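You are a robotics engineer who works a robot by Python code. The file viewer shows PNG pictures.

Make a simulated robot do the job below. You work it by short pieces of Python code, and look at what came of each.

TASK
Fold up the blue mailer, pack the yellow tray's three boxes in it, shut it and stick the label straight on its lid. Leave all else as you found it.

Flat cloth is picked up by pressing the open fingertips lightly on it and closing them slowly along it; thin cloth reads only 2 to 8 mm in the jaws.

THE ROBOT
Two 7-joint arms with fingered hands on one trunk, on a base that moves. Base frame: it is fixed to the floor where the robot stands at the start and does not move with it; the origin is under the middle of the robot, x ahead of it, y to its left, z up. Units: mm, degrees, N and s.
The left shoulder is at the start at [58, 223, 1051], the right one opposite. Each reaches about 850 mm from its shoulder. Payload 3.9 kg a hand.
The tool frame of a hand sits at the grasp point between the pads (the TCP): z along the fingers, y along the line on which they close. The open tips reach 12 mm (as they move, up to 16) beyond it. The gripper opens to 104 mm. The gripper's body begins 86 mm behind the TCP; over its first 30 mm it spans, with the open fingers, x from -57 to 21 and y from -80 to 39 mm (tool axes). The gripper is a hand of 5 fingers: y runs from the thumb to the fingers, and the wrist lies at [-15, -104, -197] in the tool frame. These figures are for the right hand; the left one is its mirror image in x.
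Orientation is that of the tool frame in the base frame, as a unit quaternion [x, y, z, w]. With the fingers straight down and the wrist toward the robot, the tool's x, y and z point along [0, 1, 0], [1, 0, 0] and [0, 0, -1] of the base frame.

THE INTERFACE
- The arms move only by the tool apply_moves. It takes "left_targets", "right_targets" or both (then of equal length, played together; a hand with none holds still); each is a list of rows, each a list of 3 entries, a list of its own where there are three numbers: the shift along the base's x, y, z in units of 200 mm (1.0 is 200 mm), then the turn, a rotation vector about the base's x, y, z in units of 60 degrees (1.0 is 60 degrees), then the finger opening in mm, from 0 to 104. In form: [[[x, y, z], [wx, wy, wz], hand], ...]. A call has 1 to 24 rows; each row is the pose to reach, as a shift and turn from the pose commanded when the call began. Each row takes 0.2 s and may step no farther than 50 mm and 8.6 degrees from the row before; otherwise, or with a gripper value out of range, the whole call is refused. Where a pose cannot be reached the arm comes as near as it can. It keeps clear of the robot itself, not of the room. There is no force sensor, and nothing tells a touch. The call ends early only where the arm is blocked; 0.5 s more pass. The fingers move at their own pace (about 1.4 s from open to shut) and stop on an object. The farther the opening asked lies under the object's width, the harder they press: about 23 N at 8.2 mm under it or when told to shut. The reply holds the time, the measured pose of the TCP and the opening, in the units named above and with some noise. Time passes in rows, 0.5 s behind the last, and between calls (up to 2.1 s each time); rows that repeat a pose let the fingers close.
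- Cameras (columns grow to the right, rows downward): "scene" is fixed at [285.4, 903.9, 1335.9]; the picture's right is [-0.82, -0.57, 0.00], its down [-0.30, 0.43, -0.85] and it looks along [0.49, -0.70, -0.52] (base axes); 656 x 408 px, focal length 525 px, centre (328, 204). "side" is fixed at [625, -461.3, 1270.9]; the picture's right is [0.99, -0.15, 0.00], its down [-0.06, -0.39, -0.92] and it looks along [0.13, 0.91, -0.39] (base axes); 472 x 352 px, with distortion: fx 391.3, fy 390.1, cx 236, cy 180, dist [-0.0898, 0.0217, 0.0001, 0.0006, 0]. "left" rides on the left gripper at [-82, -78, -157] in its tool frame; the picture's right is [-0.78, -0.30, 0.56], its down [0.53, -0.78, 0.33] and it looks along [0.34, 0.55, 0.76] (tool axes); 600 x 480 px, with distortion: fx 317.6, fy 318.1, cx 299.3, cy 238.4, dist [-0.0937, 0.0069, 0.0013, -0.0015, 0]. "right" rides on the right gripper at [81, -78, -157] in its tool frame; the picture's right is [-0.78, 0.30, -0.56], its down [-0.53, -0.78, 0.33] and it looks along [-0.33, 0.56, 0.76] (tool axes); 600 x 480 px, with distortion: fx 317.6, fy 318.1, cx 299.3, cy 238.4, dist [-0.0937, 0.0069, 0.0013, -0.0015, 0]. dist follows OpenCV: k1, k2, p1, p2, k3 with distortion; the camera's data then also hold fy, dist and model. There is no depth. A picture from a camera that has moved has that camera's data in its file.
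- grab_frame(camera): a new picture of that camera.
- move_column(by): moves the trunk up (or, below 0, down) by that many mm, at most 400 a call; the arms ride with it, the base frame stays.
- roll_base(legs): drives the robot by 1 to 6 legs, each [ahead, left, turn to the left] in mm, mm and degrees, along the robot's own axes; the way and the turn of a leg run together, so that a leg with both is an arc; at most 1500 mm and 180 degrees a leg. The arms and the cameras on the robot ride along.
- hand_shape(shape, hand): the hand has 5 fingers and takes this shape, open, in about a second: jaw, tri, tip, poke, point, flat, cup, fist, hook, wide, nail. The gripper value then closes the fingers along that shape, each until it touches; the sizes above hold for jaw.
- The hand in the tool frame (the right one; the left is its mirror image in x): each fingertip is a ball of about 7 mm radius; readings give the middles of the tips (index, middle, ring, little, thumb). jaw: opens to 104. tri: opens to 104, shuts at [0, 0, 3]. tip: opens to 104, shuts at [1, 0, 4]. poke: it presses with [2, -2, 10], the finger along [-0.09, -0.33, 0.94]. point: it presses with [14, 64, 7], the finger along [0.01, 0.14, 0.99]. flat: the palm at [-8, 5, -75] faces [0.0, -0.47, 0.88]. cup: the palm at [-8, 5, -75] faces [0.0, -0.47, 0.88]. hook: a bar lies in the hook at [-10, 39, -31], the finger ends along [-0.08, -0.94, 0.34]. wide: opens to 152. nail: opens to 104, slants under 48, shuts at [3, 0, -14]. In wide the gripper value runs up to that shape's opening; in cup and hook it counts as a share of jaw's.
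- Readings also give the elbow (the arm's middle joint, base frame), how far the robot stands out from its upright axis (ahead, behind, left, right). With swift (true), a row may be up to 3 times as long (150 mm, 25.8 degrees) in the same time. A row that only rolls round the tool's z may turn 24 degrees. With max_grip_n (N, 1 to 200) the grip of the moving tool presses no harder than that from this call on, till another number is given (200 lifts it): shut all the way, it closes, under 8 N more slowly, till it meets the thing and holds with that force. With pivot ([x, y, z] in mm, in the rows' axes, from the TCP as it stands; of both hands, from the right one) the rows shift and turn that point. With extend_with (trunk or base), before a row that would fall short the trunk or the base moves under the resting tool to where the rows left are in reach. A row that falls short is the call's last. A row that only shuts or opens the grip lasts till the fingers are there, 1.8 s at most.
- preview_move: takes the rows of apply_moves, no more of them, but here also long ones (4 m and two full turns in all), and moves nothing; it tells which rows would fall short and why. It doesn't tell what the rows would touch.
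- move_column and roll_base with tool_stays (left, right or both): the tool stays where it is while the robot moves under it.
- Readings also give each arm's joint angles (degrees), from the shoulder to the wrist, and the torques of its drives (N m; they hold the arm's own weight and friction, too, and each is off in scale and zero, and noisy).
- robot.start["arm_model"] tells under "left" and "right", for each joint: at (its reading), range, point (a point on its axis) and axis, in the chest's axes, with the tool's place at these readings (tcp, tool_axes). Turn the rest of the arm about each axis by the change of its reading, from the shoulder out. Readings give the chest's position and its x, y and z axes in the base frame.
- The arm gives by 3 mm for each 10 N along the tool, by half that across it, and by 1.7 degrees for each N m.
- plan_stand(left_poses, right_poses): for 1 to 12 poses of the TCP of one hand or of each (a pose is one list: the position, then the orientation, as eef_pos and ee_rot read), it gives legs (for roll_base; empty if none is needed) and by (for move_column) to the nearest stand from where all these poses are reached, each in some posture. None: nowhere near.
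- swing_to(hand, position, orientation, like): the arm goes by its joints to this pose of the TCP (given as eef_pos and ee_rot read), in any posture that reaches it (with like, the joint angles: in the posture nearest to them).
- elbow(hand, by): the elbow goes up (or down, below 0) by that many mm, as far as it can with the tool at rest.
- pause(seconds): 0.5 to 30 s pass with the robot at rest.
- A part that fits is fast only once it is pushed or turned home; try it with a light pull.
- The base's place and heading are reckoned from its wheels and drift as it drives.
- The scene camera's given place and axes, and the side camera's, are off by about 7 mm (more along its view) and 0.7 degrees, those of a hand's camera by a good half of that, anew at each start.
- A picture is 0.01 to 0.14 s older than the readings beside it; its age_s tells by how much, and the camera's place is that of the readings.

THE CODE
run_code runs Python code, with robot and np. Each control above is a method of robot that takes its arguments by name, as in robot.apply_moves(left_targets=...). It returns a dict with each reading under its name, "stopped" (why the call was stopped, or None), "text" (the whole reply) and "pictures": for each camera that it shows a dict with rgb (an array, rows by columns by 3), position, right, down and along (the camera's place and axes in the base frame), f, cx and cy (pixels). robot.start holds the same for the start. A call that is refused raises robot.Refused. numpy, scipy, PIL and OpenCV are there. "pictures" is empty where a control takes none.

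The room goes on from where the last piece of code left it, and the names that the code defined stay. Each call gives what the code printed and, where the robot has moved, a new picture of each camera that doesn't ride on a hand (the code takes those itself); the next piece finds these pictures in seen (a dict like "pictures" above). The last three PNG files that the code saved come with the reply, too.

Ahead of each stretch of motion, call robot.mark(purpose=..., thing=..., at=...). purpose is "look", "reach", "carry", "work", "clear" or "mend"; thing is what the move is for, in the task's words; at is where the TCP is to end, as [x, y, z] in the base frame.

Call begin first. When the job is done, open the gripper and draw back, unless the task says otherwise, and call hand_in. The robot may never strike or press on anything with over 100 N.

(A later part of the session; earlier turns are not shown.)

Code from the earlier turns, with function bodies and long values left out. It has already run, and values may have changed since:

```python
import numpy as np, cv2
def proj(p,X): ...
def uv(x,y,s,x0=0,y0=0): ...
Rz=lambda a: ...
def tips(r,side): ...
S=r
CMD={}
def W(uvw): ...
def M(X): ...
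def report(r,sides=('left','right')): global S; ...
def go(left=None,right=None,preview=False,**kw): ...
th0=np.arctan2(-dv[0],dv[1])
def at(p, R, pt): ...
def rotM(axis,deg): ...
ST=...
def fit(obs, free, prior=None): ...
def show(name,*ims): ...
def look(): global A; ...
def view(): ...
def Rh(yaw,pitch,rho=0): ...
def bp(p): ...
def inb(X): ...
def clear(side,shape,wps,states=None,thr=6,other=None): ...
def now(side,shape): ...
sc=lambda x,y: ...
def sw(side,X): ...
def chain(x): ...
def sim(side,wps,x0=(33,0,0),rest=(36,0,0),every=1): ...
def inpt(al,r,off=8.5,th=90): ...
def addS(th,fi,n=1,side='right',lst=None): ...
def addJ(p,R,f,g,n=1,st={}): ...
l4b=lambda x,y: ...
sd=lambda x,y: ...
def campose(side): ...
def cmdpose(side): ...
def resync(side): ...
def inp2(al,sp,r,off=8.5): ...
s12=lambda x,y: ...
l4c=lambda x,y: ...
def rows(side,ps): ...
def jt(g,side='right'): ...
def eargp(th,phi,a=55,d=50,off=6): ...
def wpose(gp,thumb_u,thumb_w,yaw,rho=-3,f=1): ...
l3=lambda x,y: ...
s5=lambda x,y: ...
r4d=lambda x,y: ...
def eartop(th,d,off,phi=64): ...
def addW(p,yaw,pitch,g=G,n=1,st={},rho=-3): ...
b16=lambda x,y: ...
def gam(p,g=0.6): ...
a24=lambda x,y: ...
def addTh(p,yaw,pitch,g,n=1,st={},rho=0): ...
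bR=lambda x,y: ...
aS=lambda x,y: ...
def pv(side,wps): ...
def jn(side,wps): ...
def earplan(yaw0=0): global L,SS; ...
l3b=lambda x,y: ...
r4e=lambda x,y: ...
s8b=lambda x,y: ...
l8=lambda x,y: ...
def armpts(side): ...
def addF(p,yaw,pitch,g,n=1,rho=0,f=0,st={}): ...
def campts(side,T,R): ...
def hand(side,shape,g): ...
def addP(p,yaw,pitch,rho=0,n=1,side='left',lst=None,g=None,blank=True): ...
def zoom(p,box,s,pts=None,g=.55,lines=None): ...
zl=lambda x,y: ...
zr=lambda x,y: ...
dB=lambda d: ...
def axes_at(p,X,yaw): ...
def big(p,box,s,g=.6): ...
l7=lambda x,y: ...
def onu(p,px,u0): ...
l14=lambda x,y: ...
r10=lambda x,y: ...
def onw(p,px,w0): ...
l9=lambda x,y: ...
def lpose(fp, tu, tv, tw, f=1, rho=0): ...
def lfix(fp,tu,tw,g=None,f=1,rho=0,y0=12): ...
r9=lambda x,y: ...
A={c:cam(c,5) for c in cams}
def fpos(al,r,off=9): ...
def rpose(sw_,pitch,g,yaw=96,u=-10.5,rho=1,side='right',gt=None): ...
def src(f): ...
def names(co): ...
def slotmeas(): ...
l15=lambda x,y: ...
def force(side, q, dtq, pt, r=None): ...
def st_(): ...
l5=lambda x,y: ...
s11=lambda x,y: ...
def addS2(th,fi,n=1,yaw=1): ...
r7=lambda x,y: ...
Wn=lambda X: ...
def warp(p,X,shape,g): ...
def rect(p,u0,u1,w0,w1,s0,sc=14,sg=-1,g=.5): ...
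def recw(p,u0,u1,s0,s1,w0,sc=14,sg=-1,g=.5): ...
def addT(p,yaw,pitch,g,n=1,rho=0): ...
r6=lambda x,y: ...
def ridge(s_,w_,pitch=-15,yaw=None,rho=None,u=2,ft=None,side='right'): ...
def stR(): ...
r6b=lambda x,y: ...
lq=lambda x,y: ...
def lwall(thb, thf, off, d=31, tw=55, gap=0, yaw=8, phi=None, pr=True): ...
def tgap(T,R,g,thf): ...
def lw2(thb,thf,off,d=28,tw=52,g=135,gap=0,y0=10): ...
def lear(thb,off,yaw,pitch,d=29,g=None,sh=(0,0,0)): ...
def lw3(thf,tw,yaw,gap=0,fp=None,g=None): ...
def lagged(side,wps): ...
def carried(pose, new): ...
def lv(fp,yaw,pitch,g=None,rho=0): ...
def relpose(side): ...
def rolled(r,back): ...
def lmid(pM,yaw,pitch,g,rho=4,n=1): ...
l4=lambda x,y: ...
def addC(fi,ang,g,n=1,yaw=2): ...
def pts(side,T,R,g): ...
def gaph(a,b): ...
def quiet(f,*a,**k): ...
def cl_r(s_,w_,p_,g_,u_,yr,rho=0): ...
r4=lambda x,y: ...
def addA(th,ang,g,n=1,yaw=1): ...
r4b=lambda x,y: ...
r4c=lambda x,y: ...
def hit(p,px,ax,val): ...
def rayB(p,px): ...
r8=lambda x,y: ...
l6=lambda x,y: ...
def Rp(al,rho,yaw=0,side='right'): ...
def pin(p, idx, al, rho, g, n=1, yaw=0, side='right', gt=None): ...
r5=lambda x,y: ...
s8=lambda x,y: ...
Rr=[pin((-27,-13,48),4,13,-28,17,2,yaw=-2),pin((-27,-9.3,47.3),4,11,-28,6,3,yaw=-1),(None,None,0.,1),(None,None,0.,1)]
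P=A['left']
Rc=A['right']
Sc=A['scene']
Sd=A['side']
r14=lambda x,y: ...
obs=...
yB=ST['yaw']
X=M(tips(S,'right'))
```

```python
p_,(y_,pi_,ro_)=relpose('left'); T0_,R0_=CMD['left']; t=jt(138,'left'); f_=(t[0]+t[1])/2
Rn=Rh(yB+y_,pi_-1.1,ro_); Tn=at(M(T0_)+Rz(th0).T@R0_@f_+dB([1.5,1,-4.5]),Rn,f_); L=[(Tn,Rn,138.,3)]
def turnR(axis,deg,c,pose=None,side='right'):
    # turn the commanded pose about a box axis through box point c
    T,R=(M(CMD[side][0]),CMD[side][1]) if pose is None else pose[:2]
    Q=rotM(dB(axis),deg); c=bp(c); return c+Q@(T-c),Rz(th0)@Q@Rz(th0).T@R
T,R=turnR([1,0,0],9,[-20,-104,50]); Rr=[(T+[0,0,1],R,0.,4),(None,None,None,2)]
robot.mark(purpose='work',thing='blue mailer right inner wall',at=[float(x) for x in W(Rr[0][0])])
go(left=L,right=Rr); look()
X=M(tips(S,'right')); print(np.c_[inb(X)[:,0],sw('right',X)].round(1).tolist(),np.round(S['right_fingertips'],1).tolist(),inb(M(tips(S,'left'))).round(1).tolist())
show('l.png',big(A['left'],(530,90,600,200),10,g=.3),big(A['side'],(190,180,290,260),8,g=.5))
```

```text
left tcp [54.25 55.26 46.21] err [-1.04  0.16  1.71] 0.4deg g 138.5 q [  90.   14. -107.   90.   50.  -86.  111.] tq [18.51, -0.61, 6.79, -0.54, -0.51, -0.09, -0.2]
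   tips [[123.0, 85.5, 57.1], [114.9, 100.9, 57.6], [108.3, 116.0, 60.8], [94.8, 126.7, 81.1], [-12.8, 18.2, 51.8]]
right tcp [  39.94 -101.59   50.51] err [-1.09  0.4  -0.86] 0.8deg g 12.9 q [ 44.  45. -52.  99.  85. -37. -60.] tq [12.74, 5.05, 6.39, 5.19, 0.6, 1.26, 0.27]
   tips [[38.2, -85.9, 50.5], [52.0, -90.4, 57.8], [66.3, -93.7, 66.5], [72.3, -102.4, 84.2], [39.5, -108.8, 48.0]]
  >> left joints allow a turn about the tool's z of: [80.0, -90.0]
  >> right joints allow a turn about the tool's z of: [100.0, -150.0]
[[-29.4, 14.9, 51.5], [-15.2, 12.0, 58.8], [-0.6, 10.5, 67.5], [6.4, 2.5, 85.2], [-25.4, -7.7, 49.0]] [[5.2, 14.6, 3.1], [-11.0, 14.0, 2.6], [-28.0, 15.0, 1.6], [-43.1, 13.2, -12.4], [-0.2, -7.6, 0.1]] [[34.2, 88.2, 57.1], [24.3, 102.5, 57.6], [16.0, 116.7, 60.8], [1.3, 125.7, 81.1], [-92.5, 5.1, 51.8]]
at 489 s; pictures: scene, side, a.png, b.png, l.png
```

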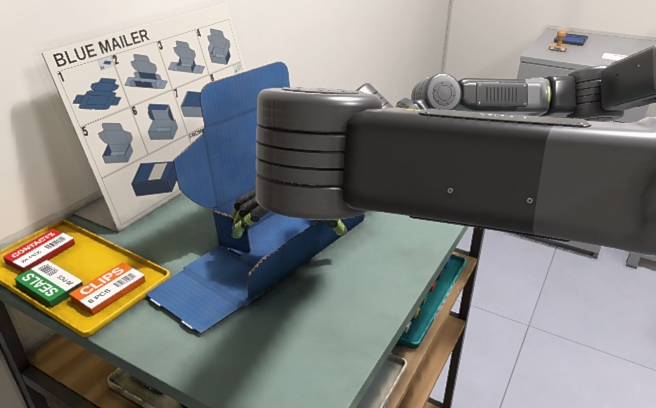

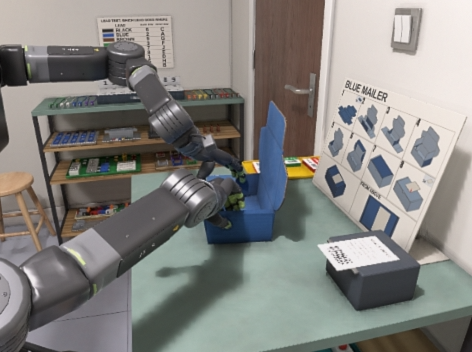

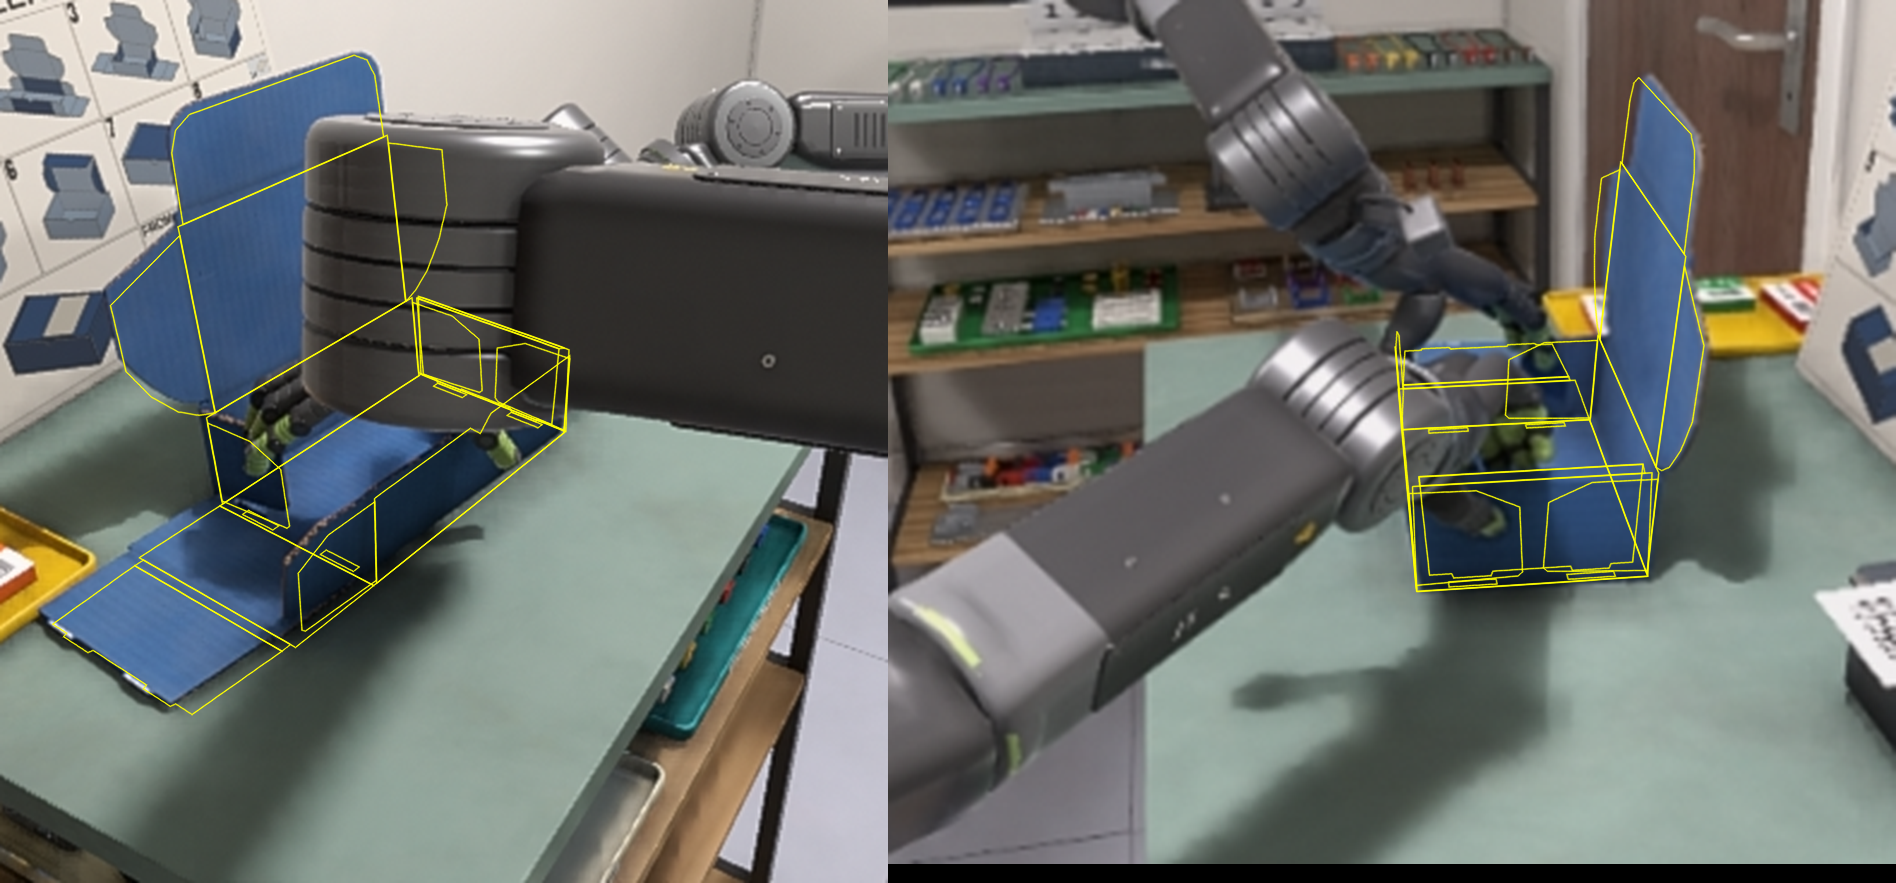

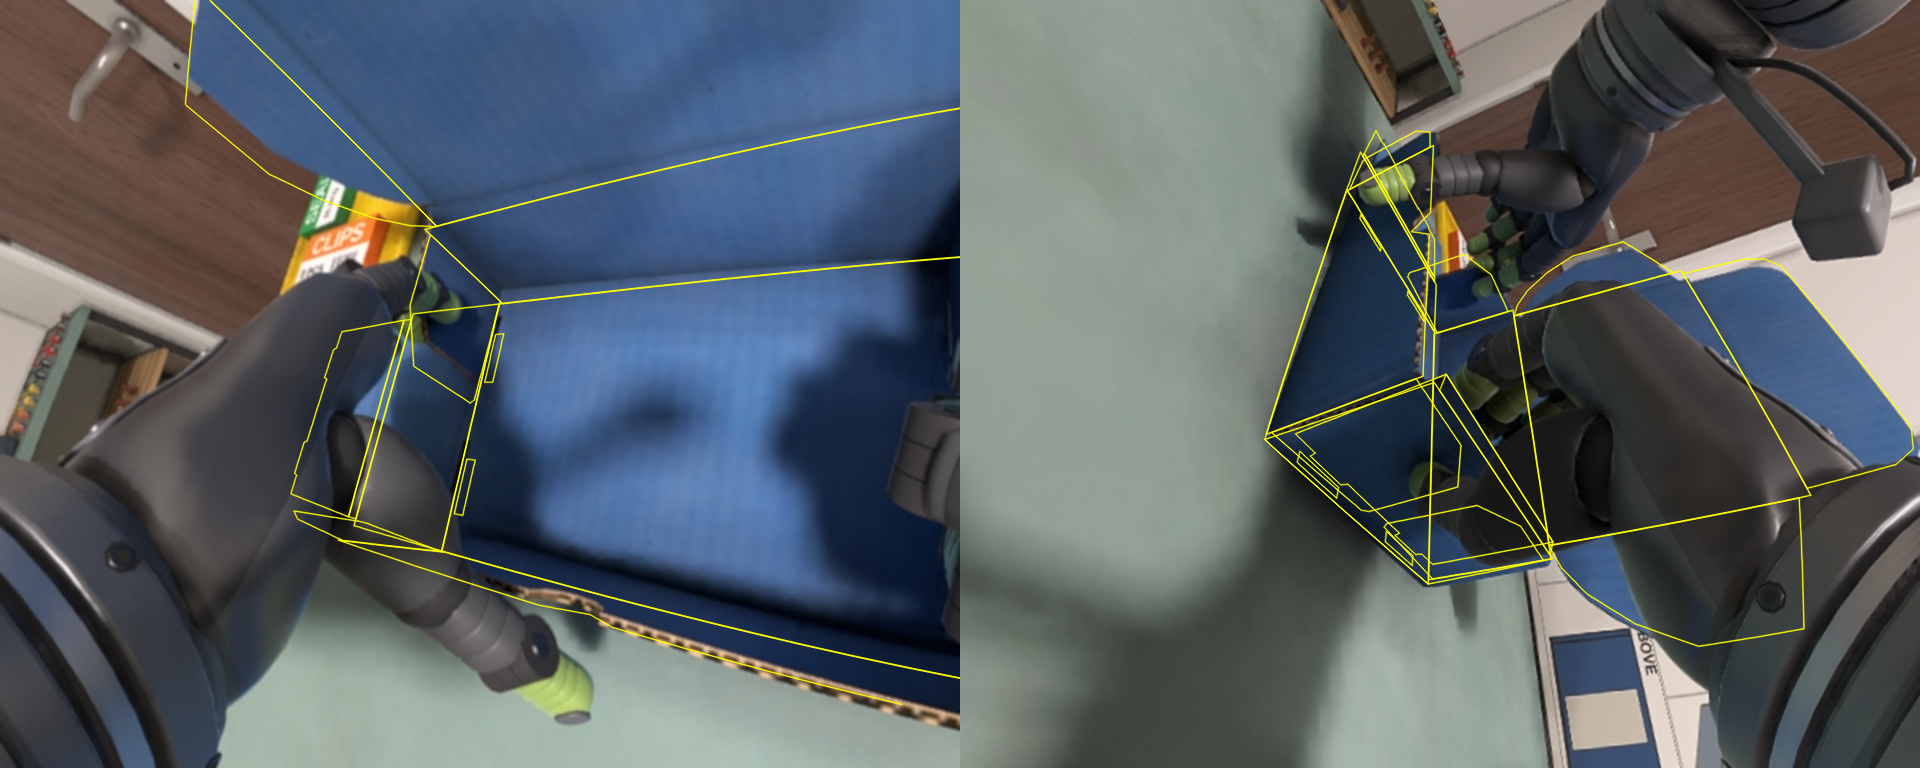

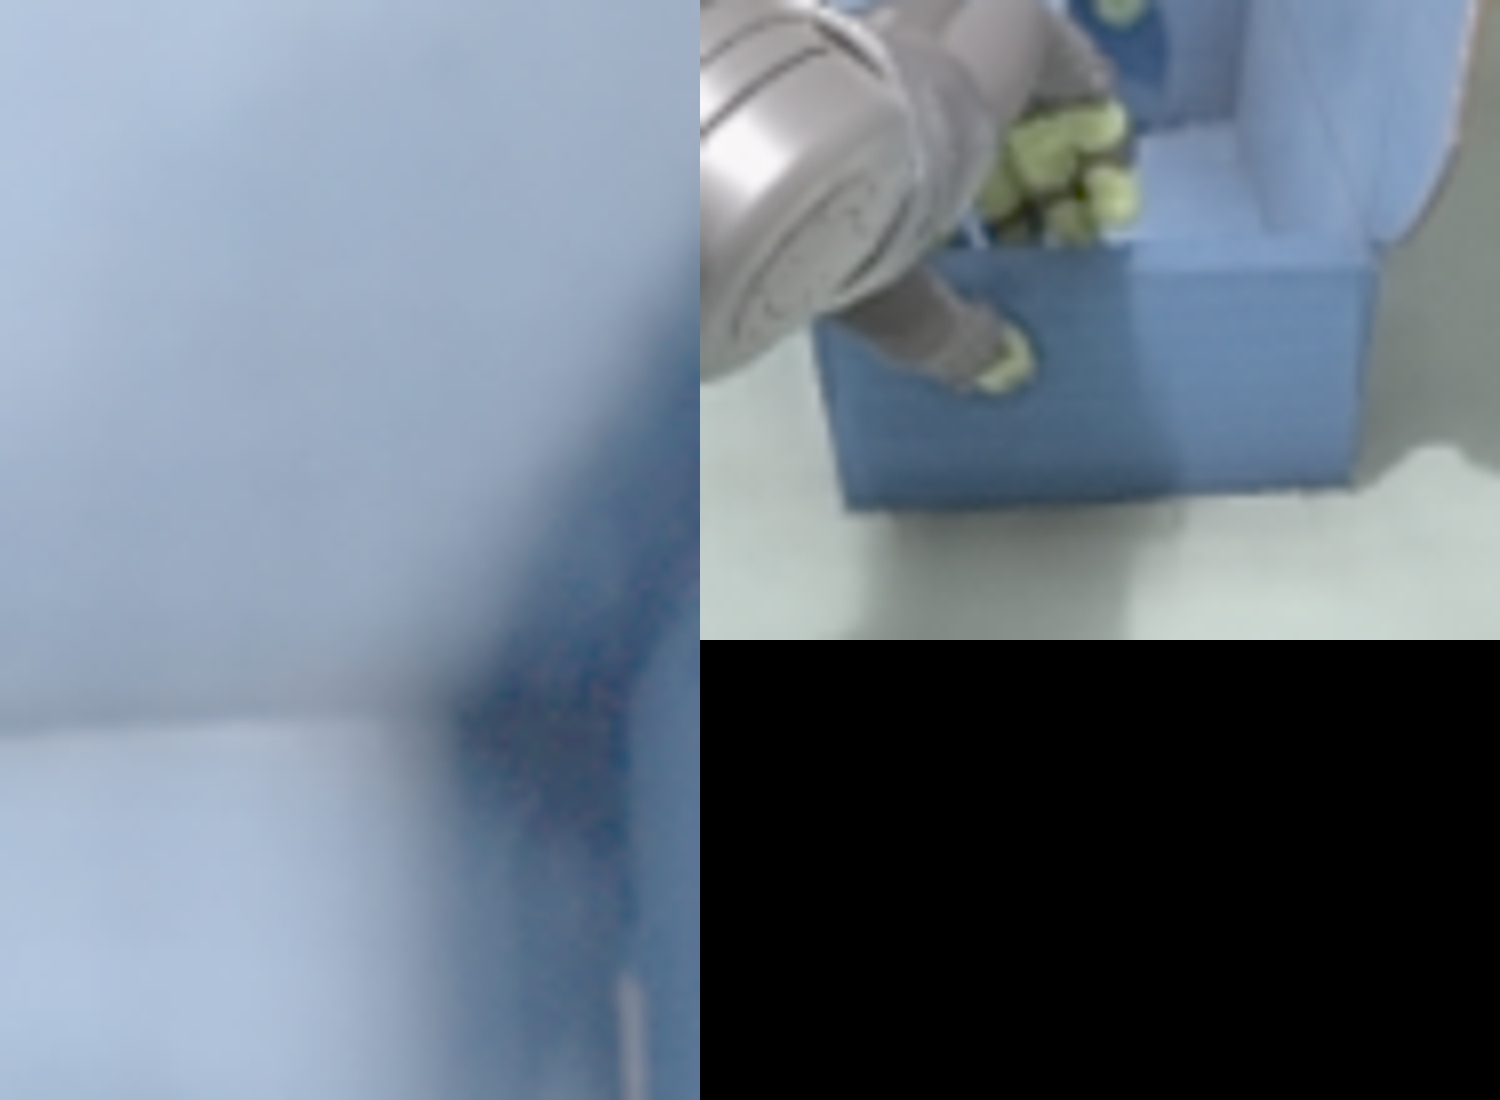

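```python
FT=np.array([[6.3,13.9,3.5],[-11.5,13.9,3.2],[-27.8,14.2,0.7],[-43.0,13.2,-12.4],[0.8,-7.2,1.0]])
def pinF(p,idx,al,rho,n=1,yaw=0,side='right',ft=None):
    sg=1 if side=='right' else -1; t=(FT if ft is None else ft)
    R=Rp(al,rho,yaw,side); T=at(bp([p[0],-sg*(107-p[1]),p[2]-1]),R,t[idx]); X=T+t@(Rz(th0).T@R).T
    print(np.c_[inb(X)[:,0],sw(side,X)].round(1).tolist(),'tcp',sw(side,T).round(1)[0]); return T,R,0.,n
Rr=[pinF((6.8,7.5,84.4),3,11,-28,3,yaw=1),pinF((6,5.5,77),3,11.5,-33,3,yaw=1),pinF((5,4.5,73),3,12,-38,3,yaw=1)]
ST.update(spR=65,inR=113)
clear('right','jaw',Rr,None,thr=12,other=now('left','jaw')[:2]); go(right=Rr,preview=True)
```

```text
[[-29.3, 14.7, 47.9], [-13.7, 13.3, 56.4], [-0.5, 11.9, 66.2], [6.8, 7.5, 84.4], [-25.2, -6.9, 48.6]] tcp [-0.1 51.2]
[[-26.7, 13.6, 37.6], [-11.9, 11.9, 47.4], [0.4, 10.2, 58.3], [6.0, 5.5, 77.0], [-23.1, -8.0, 38.4]] tcp [-1.2 41.1]
[[-24.1, 13.6, 31.1], [-10.2, 11.5, 42.1], [1.1, 9.5, 53.9], [5.0, 4.5, 73.0], [-20.9, -8.1, 32.0]] tcp [-1.3 34.7]
0 wp 0 {'earRF': (-3.6, 'm2'), 'earRB': (8.7, 'r2'), 'outR': (-4.1, 'r2'), 'spR': (-6.7, 'r2'), 'inR': (-7.8, 'm2')}
1 wp 0 {'earRF': (-3.4, 'm2'), 'earRB': (8.5, 'r2'), 'outR': (-3.1, 'r2'), 'spR': (-5.5, 'r2'), 'inR': (-8.0, 'r2')}
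2 wp 0 {'earRF': (-3.1, 'm2'), 'earRB': (8.4, 'r2'), 'outR': (-2.2, 'r2'), 'spR': (-4.3, 'r2'), 'inR': (-7.7, 'r2')}
3 wp 1 {'earRF': (-3.3, 'm2'), 'earRB': (6.2, 'r2'), 'outR': (-2.1, 'r2'), 'spR': (-2.8, 'r2'), 'inR': (-7.5, 'r2')}
4 wp 1 {'earRF': (-3.7, 'm2'), 'earRB': (4.3, 'r2'), 'outR': (-2.7, 'r2'), 'spR': (-2.9, 'l2'), 'inR': (-8.2, 'r2')}
5 wp 1 {'earRF': (-4.2, 'm2'), 'earRB': (2.7, 'r2'), 'outR': (-3.2, 'r2'), 'spR': (-4.9, 'l2'), 'inR': (-8.1, 'r2'), 'front': (11.5, 'i1')}
6 wp 2 {'front': (9.3, 'i1'), 'earRF': (-4.3, 'm2'), 'earRB': (2.0, 'r2'), 'outR': (-3.4, 'r2'), 'spR': (-6.0, 'l2'), 'inR': (-8.0, 'm2')}
7 wp 2 {'front': (7.3, 'i1'), 'earRF': (-4.4, 'm2'), 'earRB': (1.5, 'r2'), 'outR': (-4.2, 'l2'), 'spR': (-7.1, 'l2'), 'inR': (-8.2, 'm2')}
8 wp 2 {'front': (4.8, 'i1'), 'earRF': (-4.5, 'm2'), 'earRB': (1.1, 'r2'), 'outR': (-5.4, 'l2'), 'spR': (-7.8, 'l2'), 'inR': (-8.2, 'm2')}
9 rows: every row is in reach
right fingertips at the last pose, as now bent (base frame): [[719.0, 240.0, 853.0], [731.0, 237.0, 864.0], [743.0, 235.0, 875.0], [746.0, 229.0, 894.0], [720.0, 218.0, 854.0]]
at 489 s; pictures: scene, side
```

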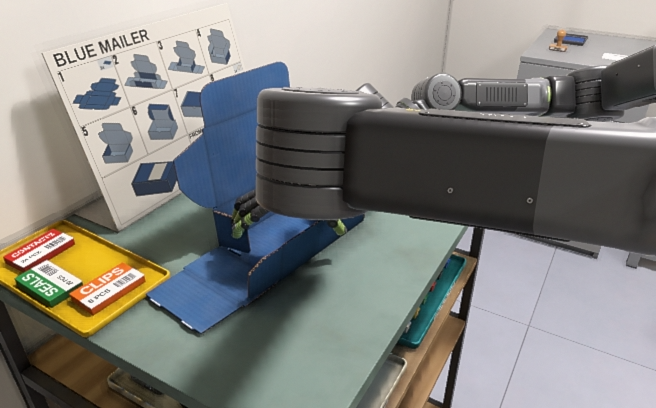

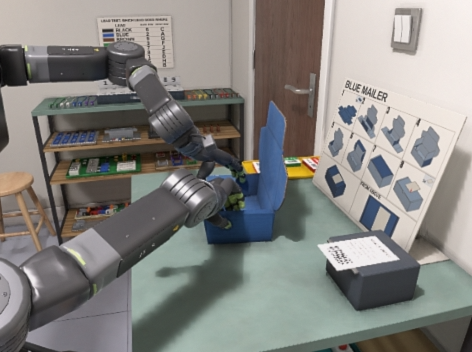

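```python
Rr=[pinF((6.8,7.5,83.5),3,11,-28,3,yaw=1),pinF((5.5,4.5,73),3,11.5,-32,3,yaw=1),pinF((4,2.5,68),3,12,-38,4,yaw=1),pinF((5,5,76),3,12,-38,3,yaw=1)]
robot.mark(purpose='work',thing='blue mailer right inner wall',at=[float(x) for x in W(Rr[-1][0])])
go(right=Rr); look()
X=M(tips(S,'right')); print(np.c_[inb(X)[:,0],sw('right',X)].round(1).tolist(),np.round(S['right_fingertips'],1).tolist(),inb(M(tips(S,'left'))).round(1).tolist())
show('l.png',big(A['left'],(530,90,600,200),10,g=.3),big(A['side'],(190,180,290,260),8,g=.5))
```

```text
[[-29.3, 14.7, 47.0], [-13.7, 13.3, 55.5], [-0.5, 11.9, 65.3], [6.8, 7.5, 83.5], [-25.2, -6.9, 47.7]] tcp [-0.1 50.3]
[[-27.9, 12.5, 34.2], [-13.0, 10.8, 43.8], [-0.5, 9.2, 54.4], [5.5, 4.5, 73.0], [-24.2, -9.1, 34.9]] tcp [-2.3 37.6]
[[-25.1, 11.6, 26.1], [-11.2, 9.5, 37.1], [0.1, 7.5, 48.9], [4.0, 2.5, 68.0], [-21.9, -10.1, 27.0]] tcp [-3.3 29.7]
[[-24.1, 14.1, 34.1], [-10.2, 12.0, 45.1], [1.1, 10.0, 56.9], [5.0, 5.0, 76.0], [-20.9, -7.6, 35.0]] tcp [-0.8 37.7]
left tcp [53.73 55.1  45.71] err [-1.55  0.    1.21] 0.5deg g 137.7 q [  90.   14. -107.   89.   51.  -86.  111.] tq [19.69, -0.56, 7.02, -0.47, -0.63, -0.19, -0.23]
   tips [[122.5, 85.4, 56.4], [114.4, 100.8, 56.8], [107.8, 115.9, 60.0], [94.4, 126.6, 80.3], [-13.3, 18.1, 51.6]]
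right tcp [  41.47 -101.32   45.11] err [-3.19  1.14  8.4 ] 0.5deg g 14.1 q [ 43.  44. -54. 105.  60. -34. -47.] tq [5.99, 4.64, 1.04, 1.32, -0.05, -0.66, 0.32]
   tips [[41.0, -87.4, 42.7], [54.1, -88.4, 51.9], [64.6, -90.4, 63.2], [67.8, -98.6, 83.6], [42.2, -106.3, 46.6]]
  >> right joints allow a turn about the tool's z of: [80.0, -120.0]
[[-26.5, 13.7, 43.7], [-13.3, 14.3, 52.9], [-2.6, 13.6, 64.2], [1.5, 5.8, 84.6], [-23.0, -5.0, 47.6]] [[4.7, 13.0, 3.0], [-11.2, 15.2, 4.2], [-26.5, 16.6, 2.1], [-43.1, 13.2, -12.4], [-2.5, -4.5, -1.2]] [[33.7, 88.0, 56.4], [23.8, 102.3, 56.8], [15.5, 116.6, 60.0], [0.9, 125.6, 80.3], [-93.0, 4.9, 51.6]]
at 492 s; pictures: scene, side, a.png, b.png, l.png
```

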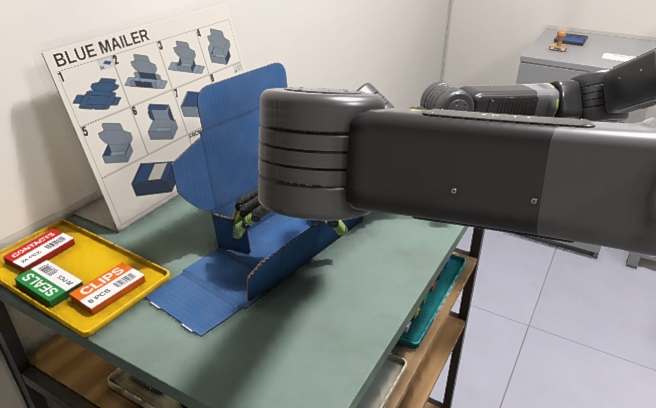

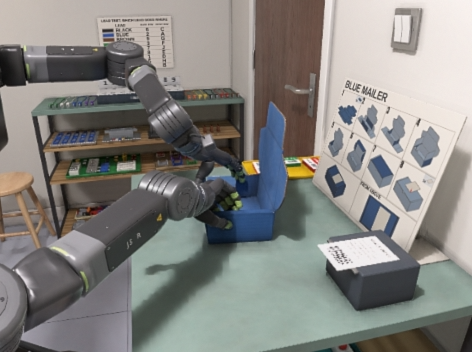

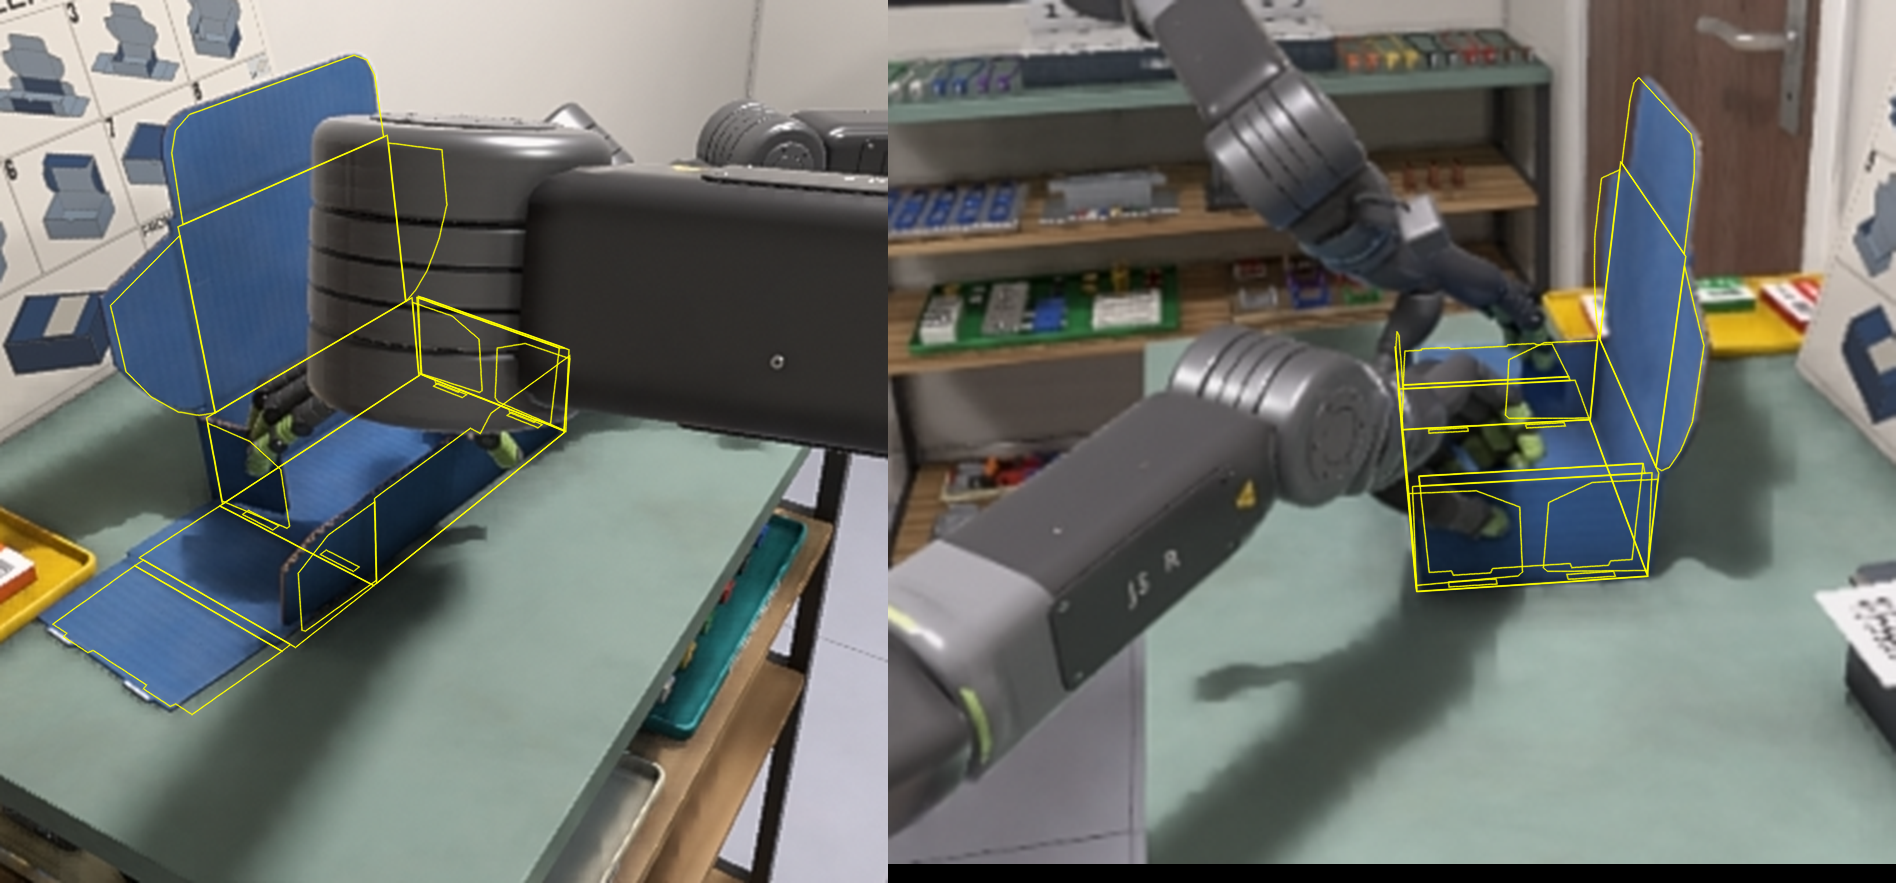

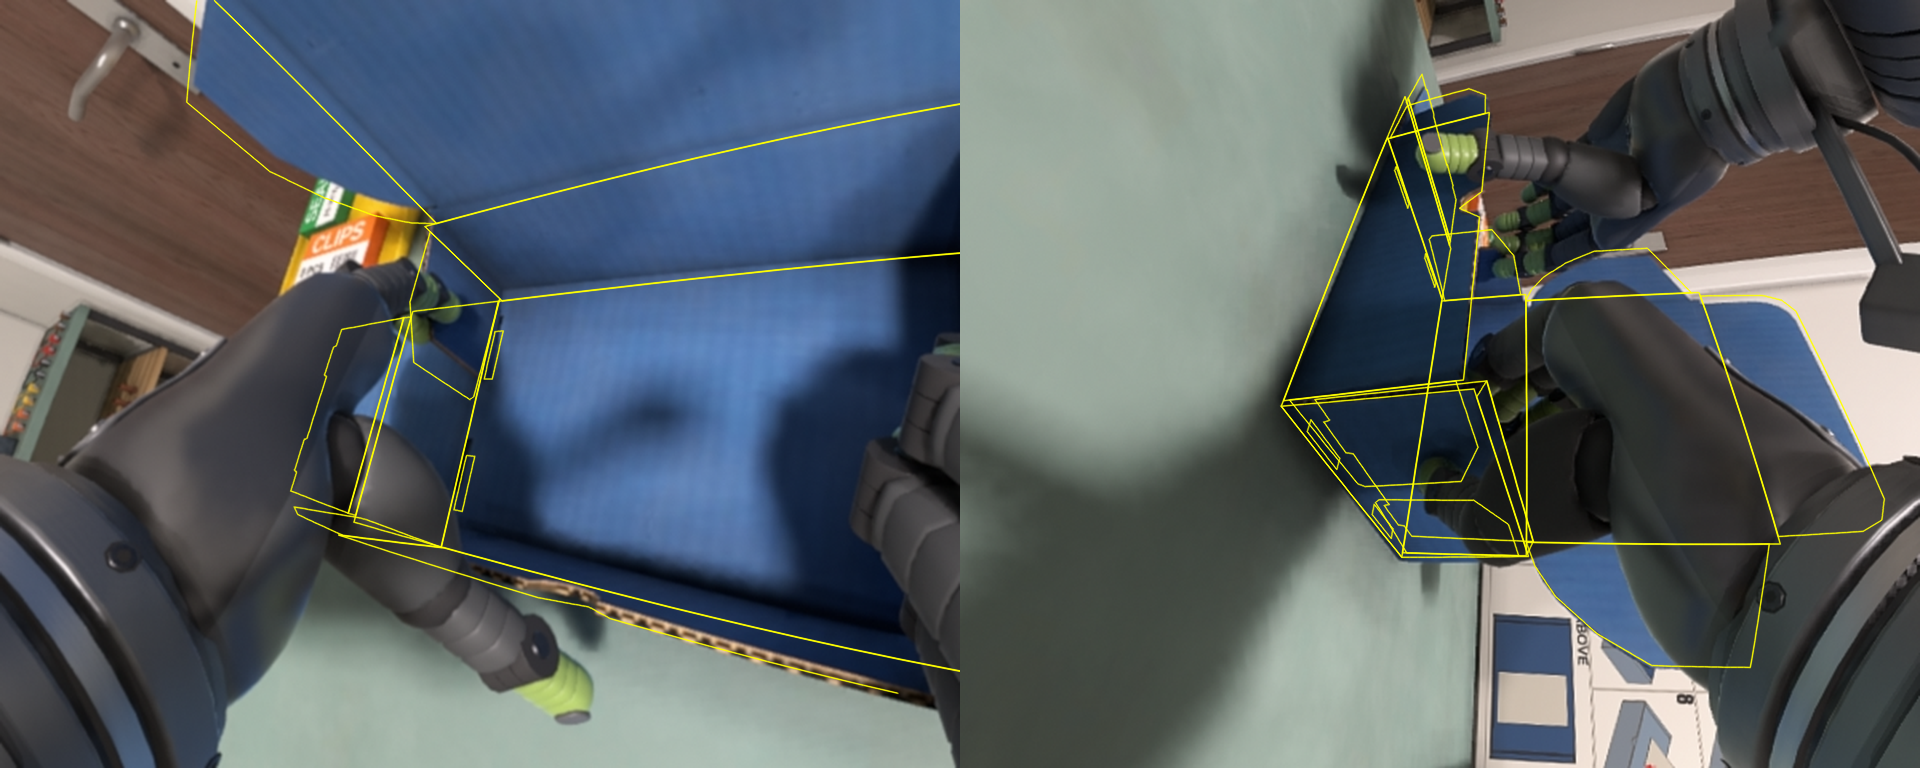

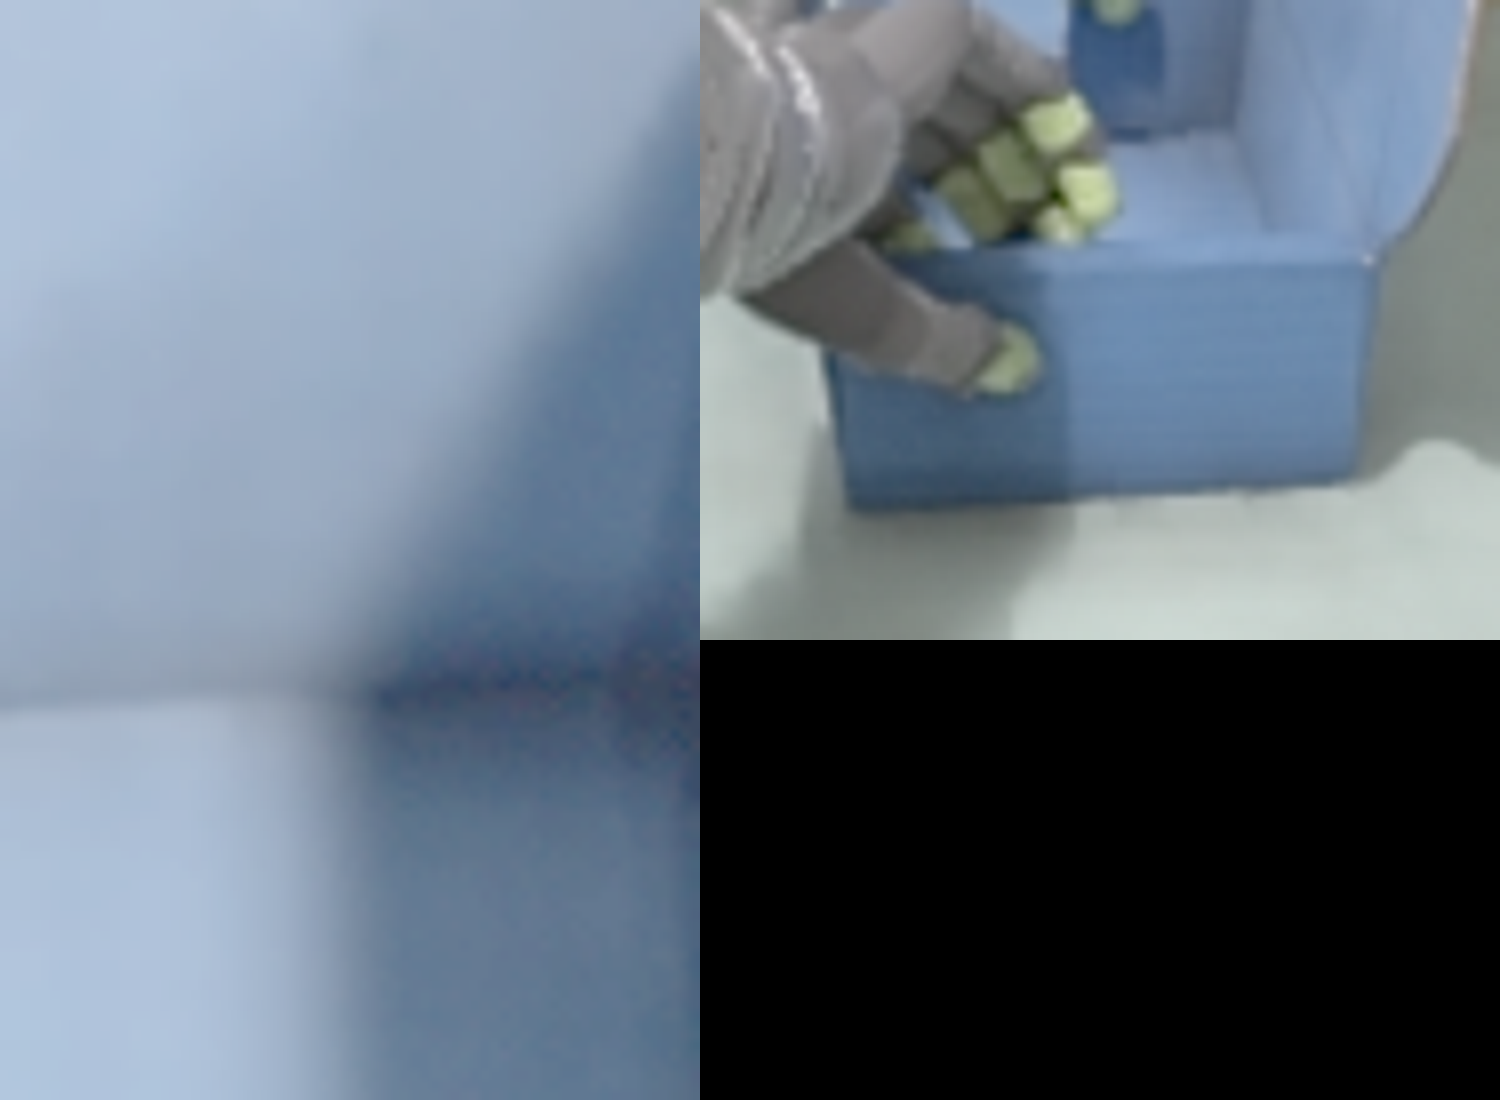

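```python
P=A['left']; Rc=A['right']; Sc=A['scene']; Sd=A['side']
show('l.png',big(Rc,(290,205,360,275),16,g=.35),big(Sd,(235,195,285,225),16,g=.6))
show('a.png',big(Rc,(180,40,400,370),4,g=.4))
print(force('right',S['right_joint angles'],np.array(S['right_joint torques'])-np.array([13.4,4.5,6.2,4.8,0.25,1.1,0.2]),[-8,8,3]))
```

```text
(array([-4. , -3.1, 14.8]), array([-1. ,  0.1,  0.4,  0.4, -0.3,  0.3, -0. ]))
at 492 s; pictures: l.png, a.png
```

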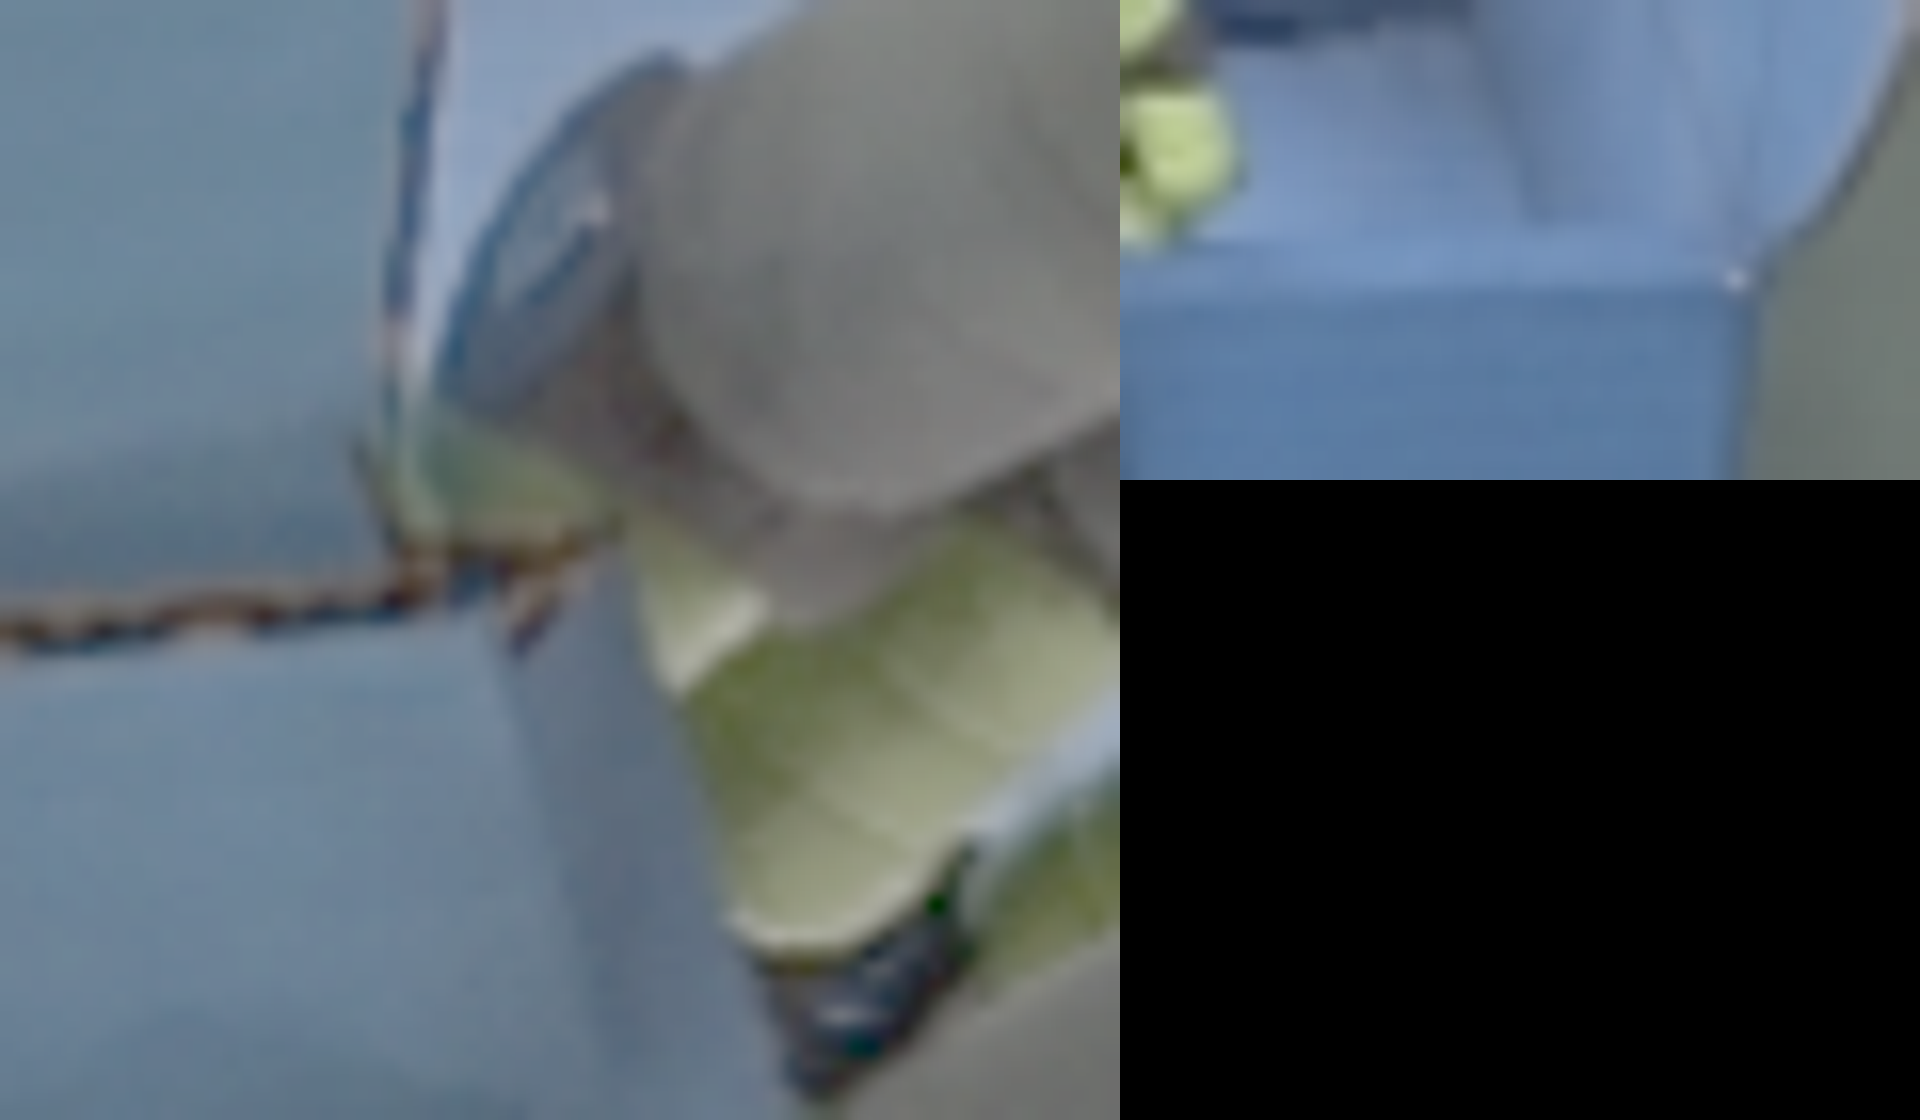

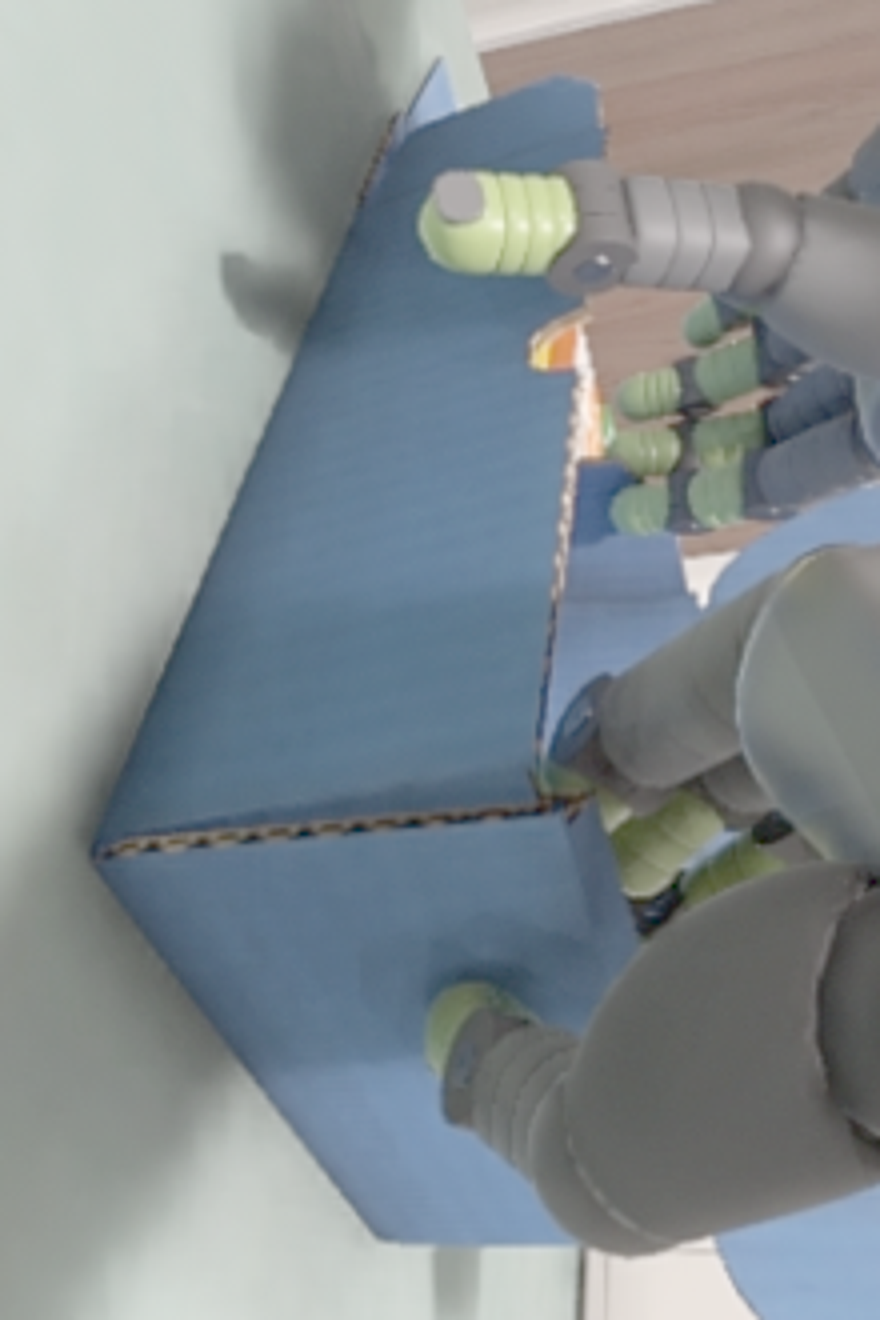

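```python
q16=lambda x,y:np.array(uv(x,y,16,290,205)); q4=lambda x,y:np.array(uv(x,y,4,180,40))
obs=[(P,b16(196,92),'dustL',(236,155.3)),(P,b16(597,603),'front',(-134,-11,-1)),(Rc,q4(578,372),'front',(-134,-11,-2)),
(Rc,q16(385,420),'front',(-134,-104.5,-2)),(Rc,q4(90,854),'outR',(-68,-107,-2)),(Rc,q4(382,1242),'outR',(68,-107,-2)),(Rc,q16(480,612),'outR',(-68,-176,-2)),(Rc,q4(440,58),'inL',(-60,248)),(Sc,a24(37,621),'inL',(60,248)),(Sc,a24(178,708),'inL',(-60,248)),(Sc,a24(103,303),'dustL',(236,155.3)),(Sd,aS(1643,80),'tuck',(326,73)),(Sd,aS(1419,590),'outR',(-68,-107,-2)),(Sd,aS(1650,577),'outR',(68,-107,-2))]
fit(obs,['u','v','w','roll','yaw','front','back','outR']); yB=ST['yaw']
X=M(tips(S,'right')); print(np.c_[inb(X)[:,0],sw('right',X)].round(1).tolist(),inb(M(tips(S,'left'))).round(1).tolist(), inb(M(Rc['position'])).round(1))
for k,p,u_ in(('A1',(490,565),-68),('A2',(480,612),-68),('B1',(518,655),-64),('B2',(622,525),-64)): print(k,hit(Rc,q16(*p),0,u_).round(1))
view()
```

```text
{'u': 83.3, 'v': 3.7, 'w': -0.9, 'roll': -0.2, 'yaw': -8.4, 'front': 87.5, 'back': 86.8, 'outR': 89.7} res [[-0.6, -0.1], [0.9, 0.1], [-0.6, 1.6], [-0.5, -0.9], [-0.1, -0.4], [0.2, -0.0], [1.0, 0.1], [0.1, -0.7], [1.3, -0.9], [-2.1, 1.3], [-0.5, 0.4], [0.3, -0.5], [0.1, -0.1], [0.2, 0.2]]
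[[-28.6, 10.6, 44.4], [-15.5, 11.5, 53.6], [-4.8, 11.0, 64.8], [-0.5, 3.2, 85.3], [-24.7, -8.0, 48.2]] [[26.9, 86.3, 57.5], [16.6, 100.4, 58.0], [7.9, 114.4, 61.3], [-6.9, 123.0, 81.6], [-97.7, 0.0, 52.5]] [[-186.4 -215.   101. ]]
A1 [ -68.  -107.3   68.7]
A2 [ -68.  -109.3   68.5]
B1 [ -64.  -107.7   68.8]
B2 [ -64.  -102.4   72. ]
at 492 s; pictures: a.png, b.png
```

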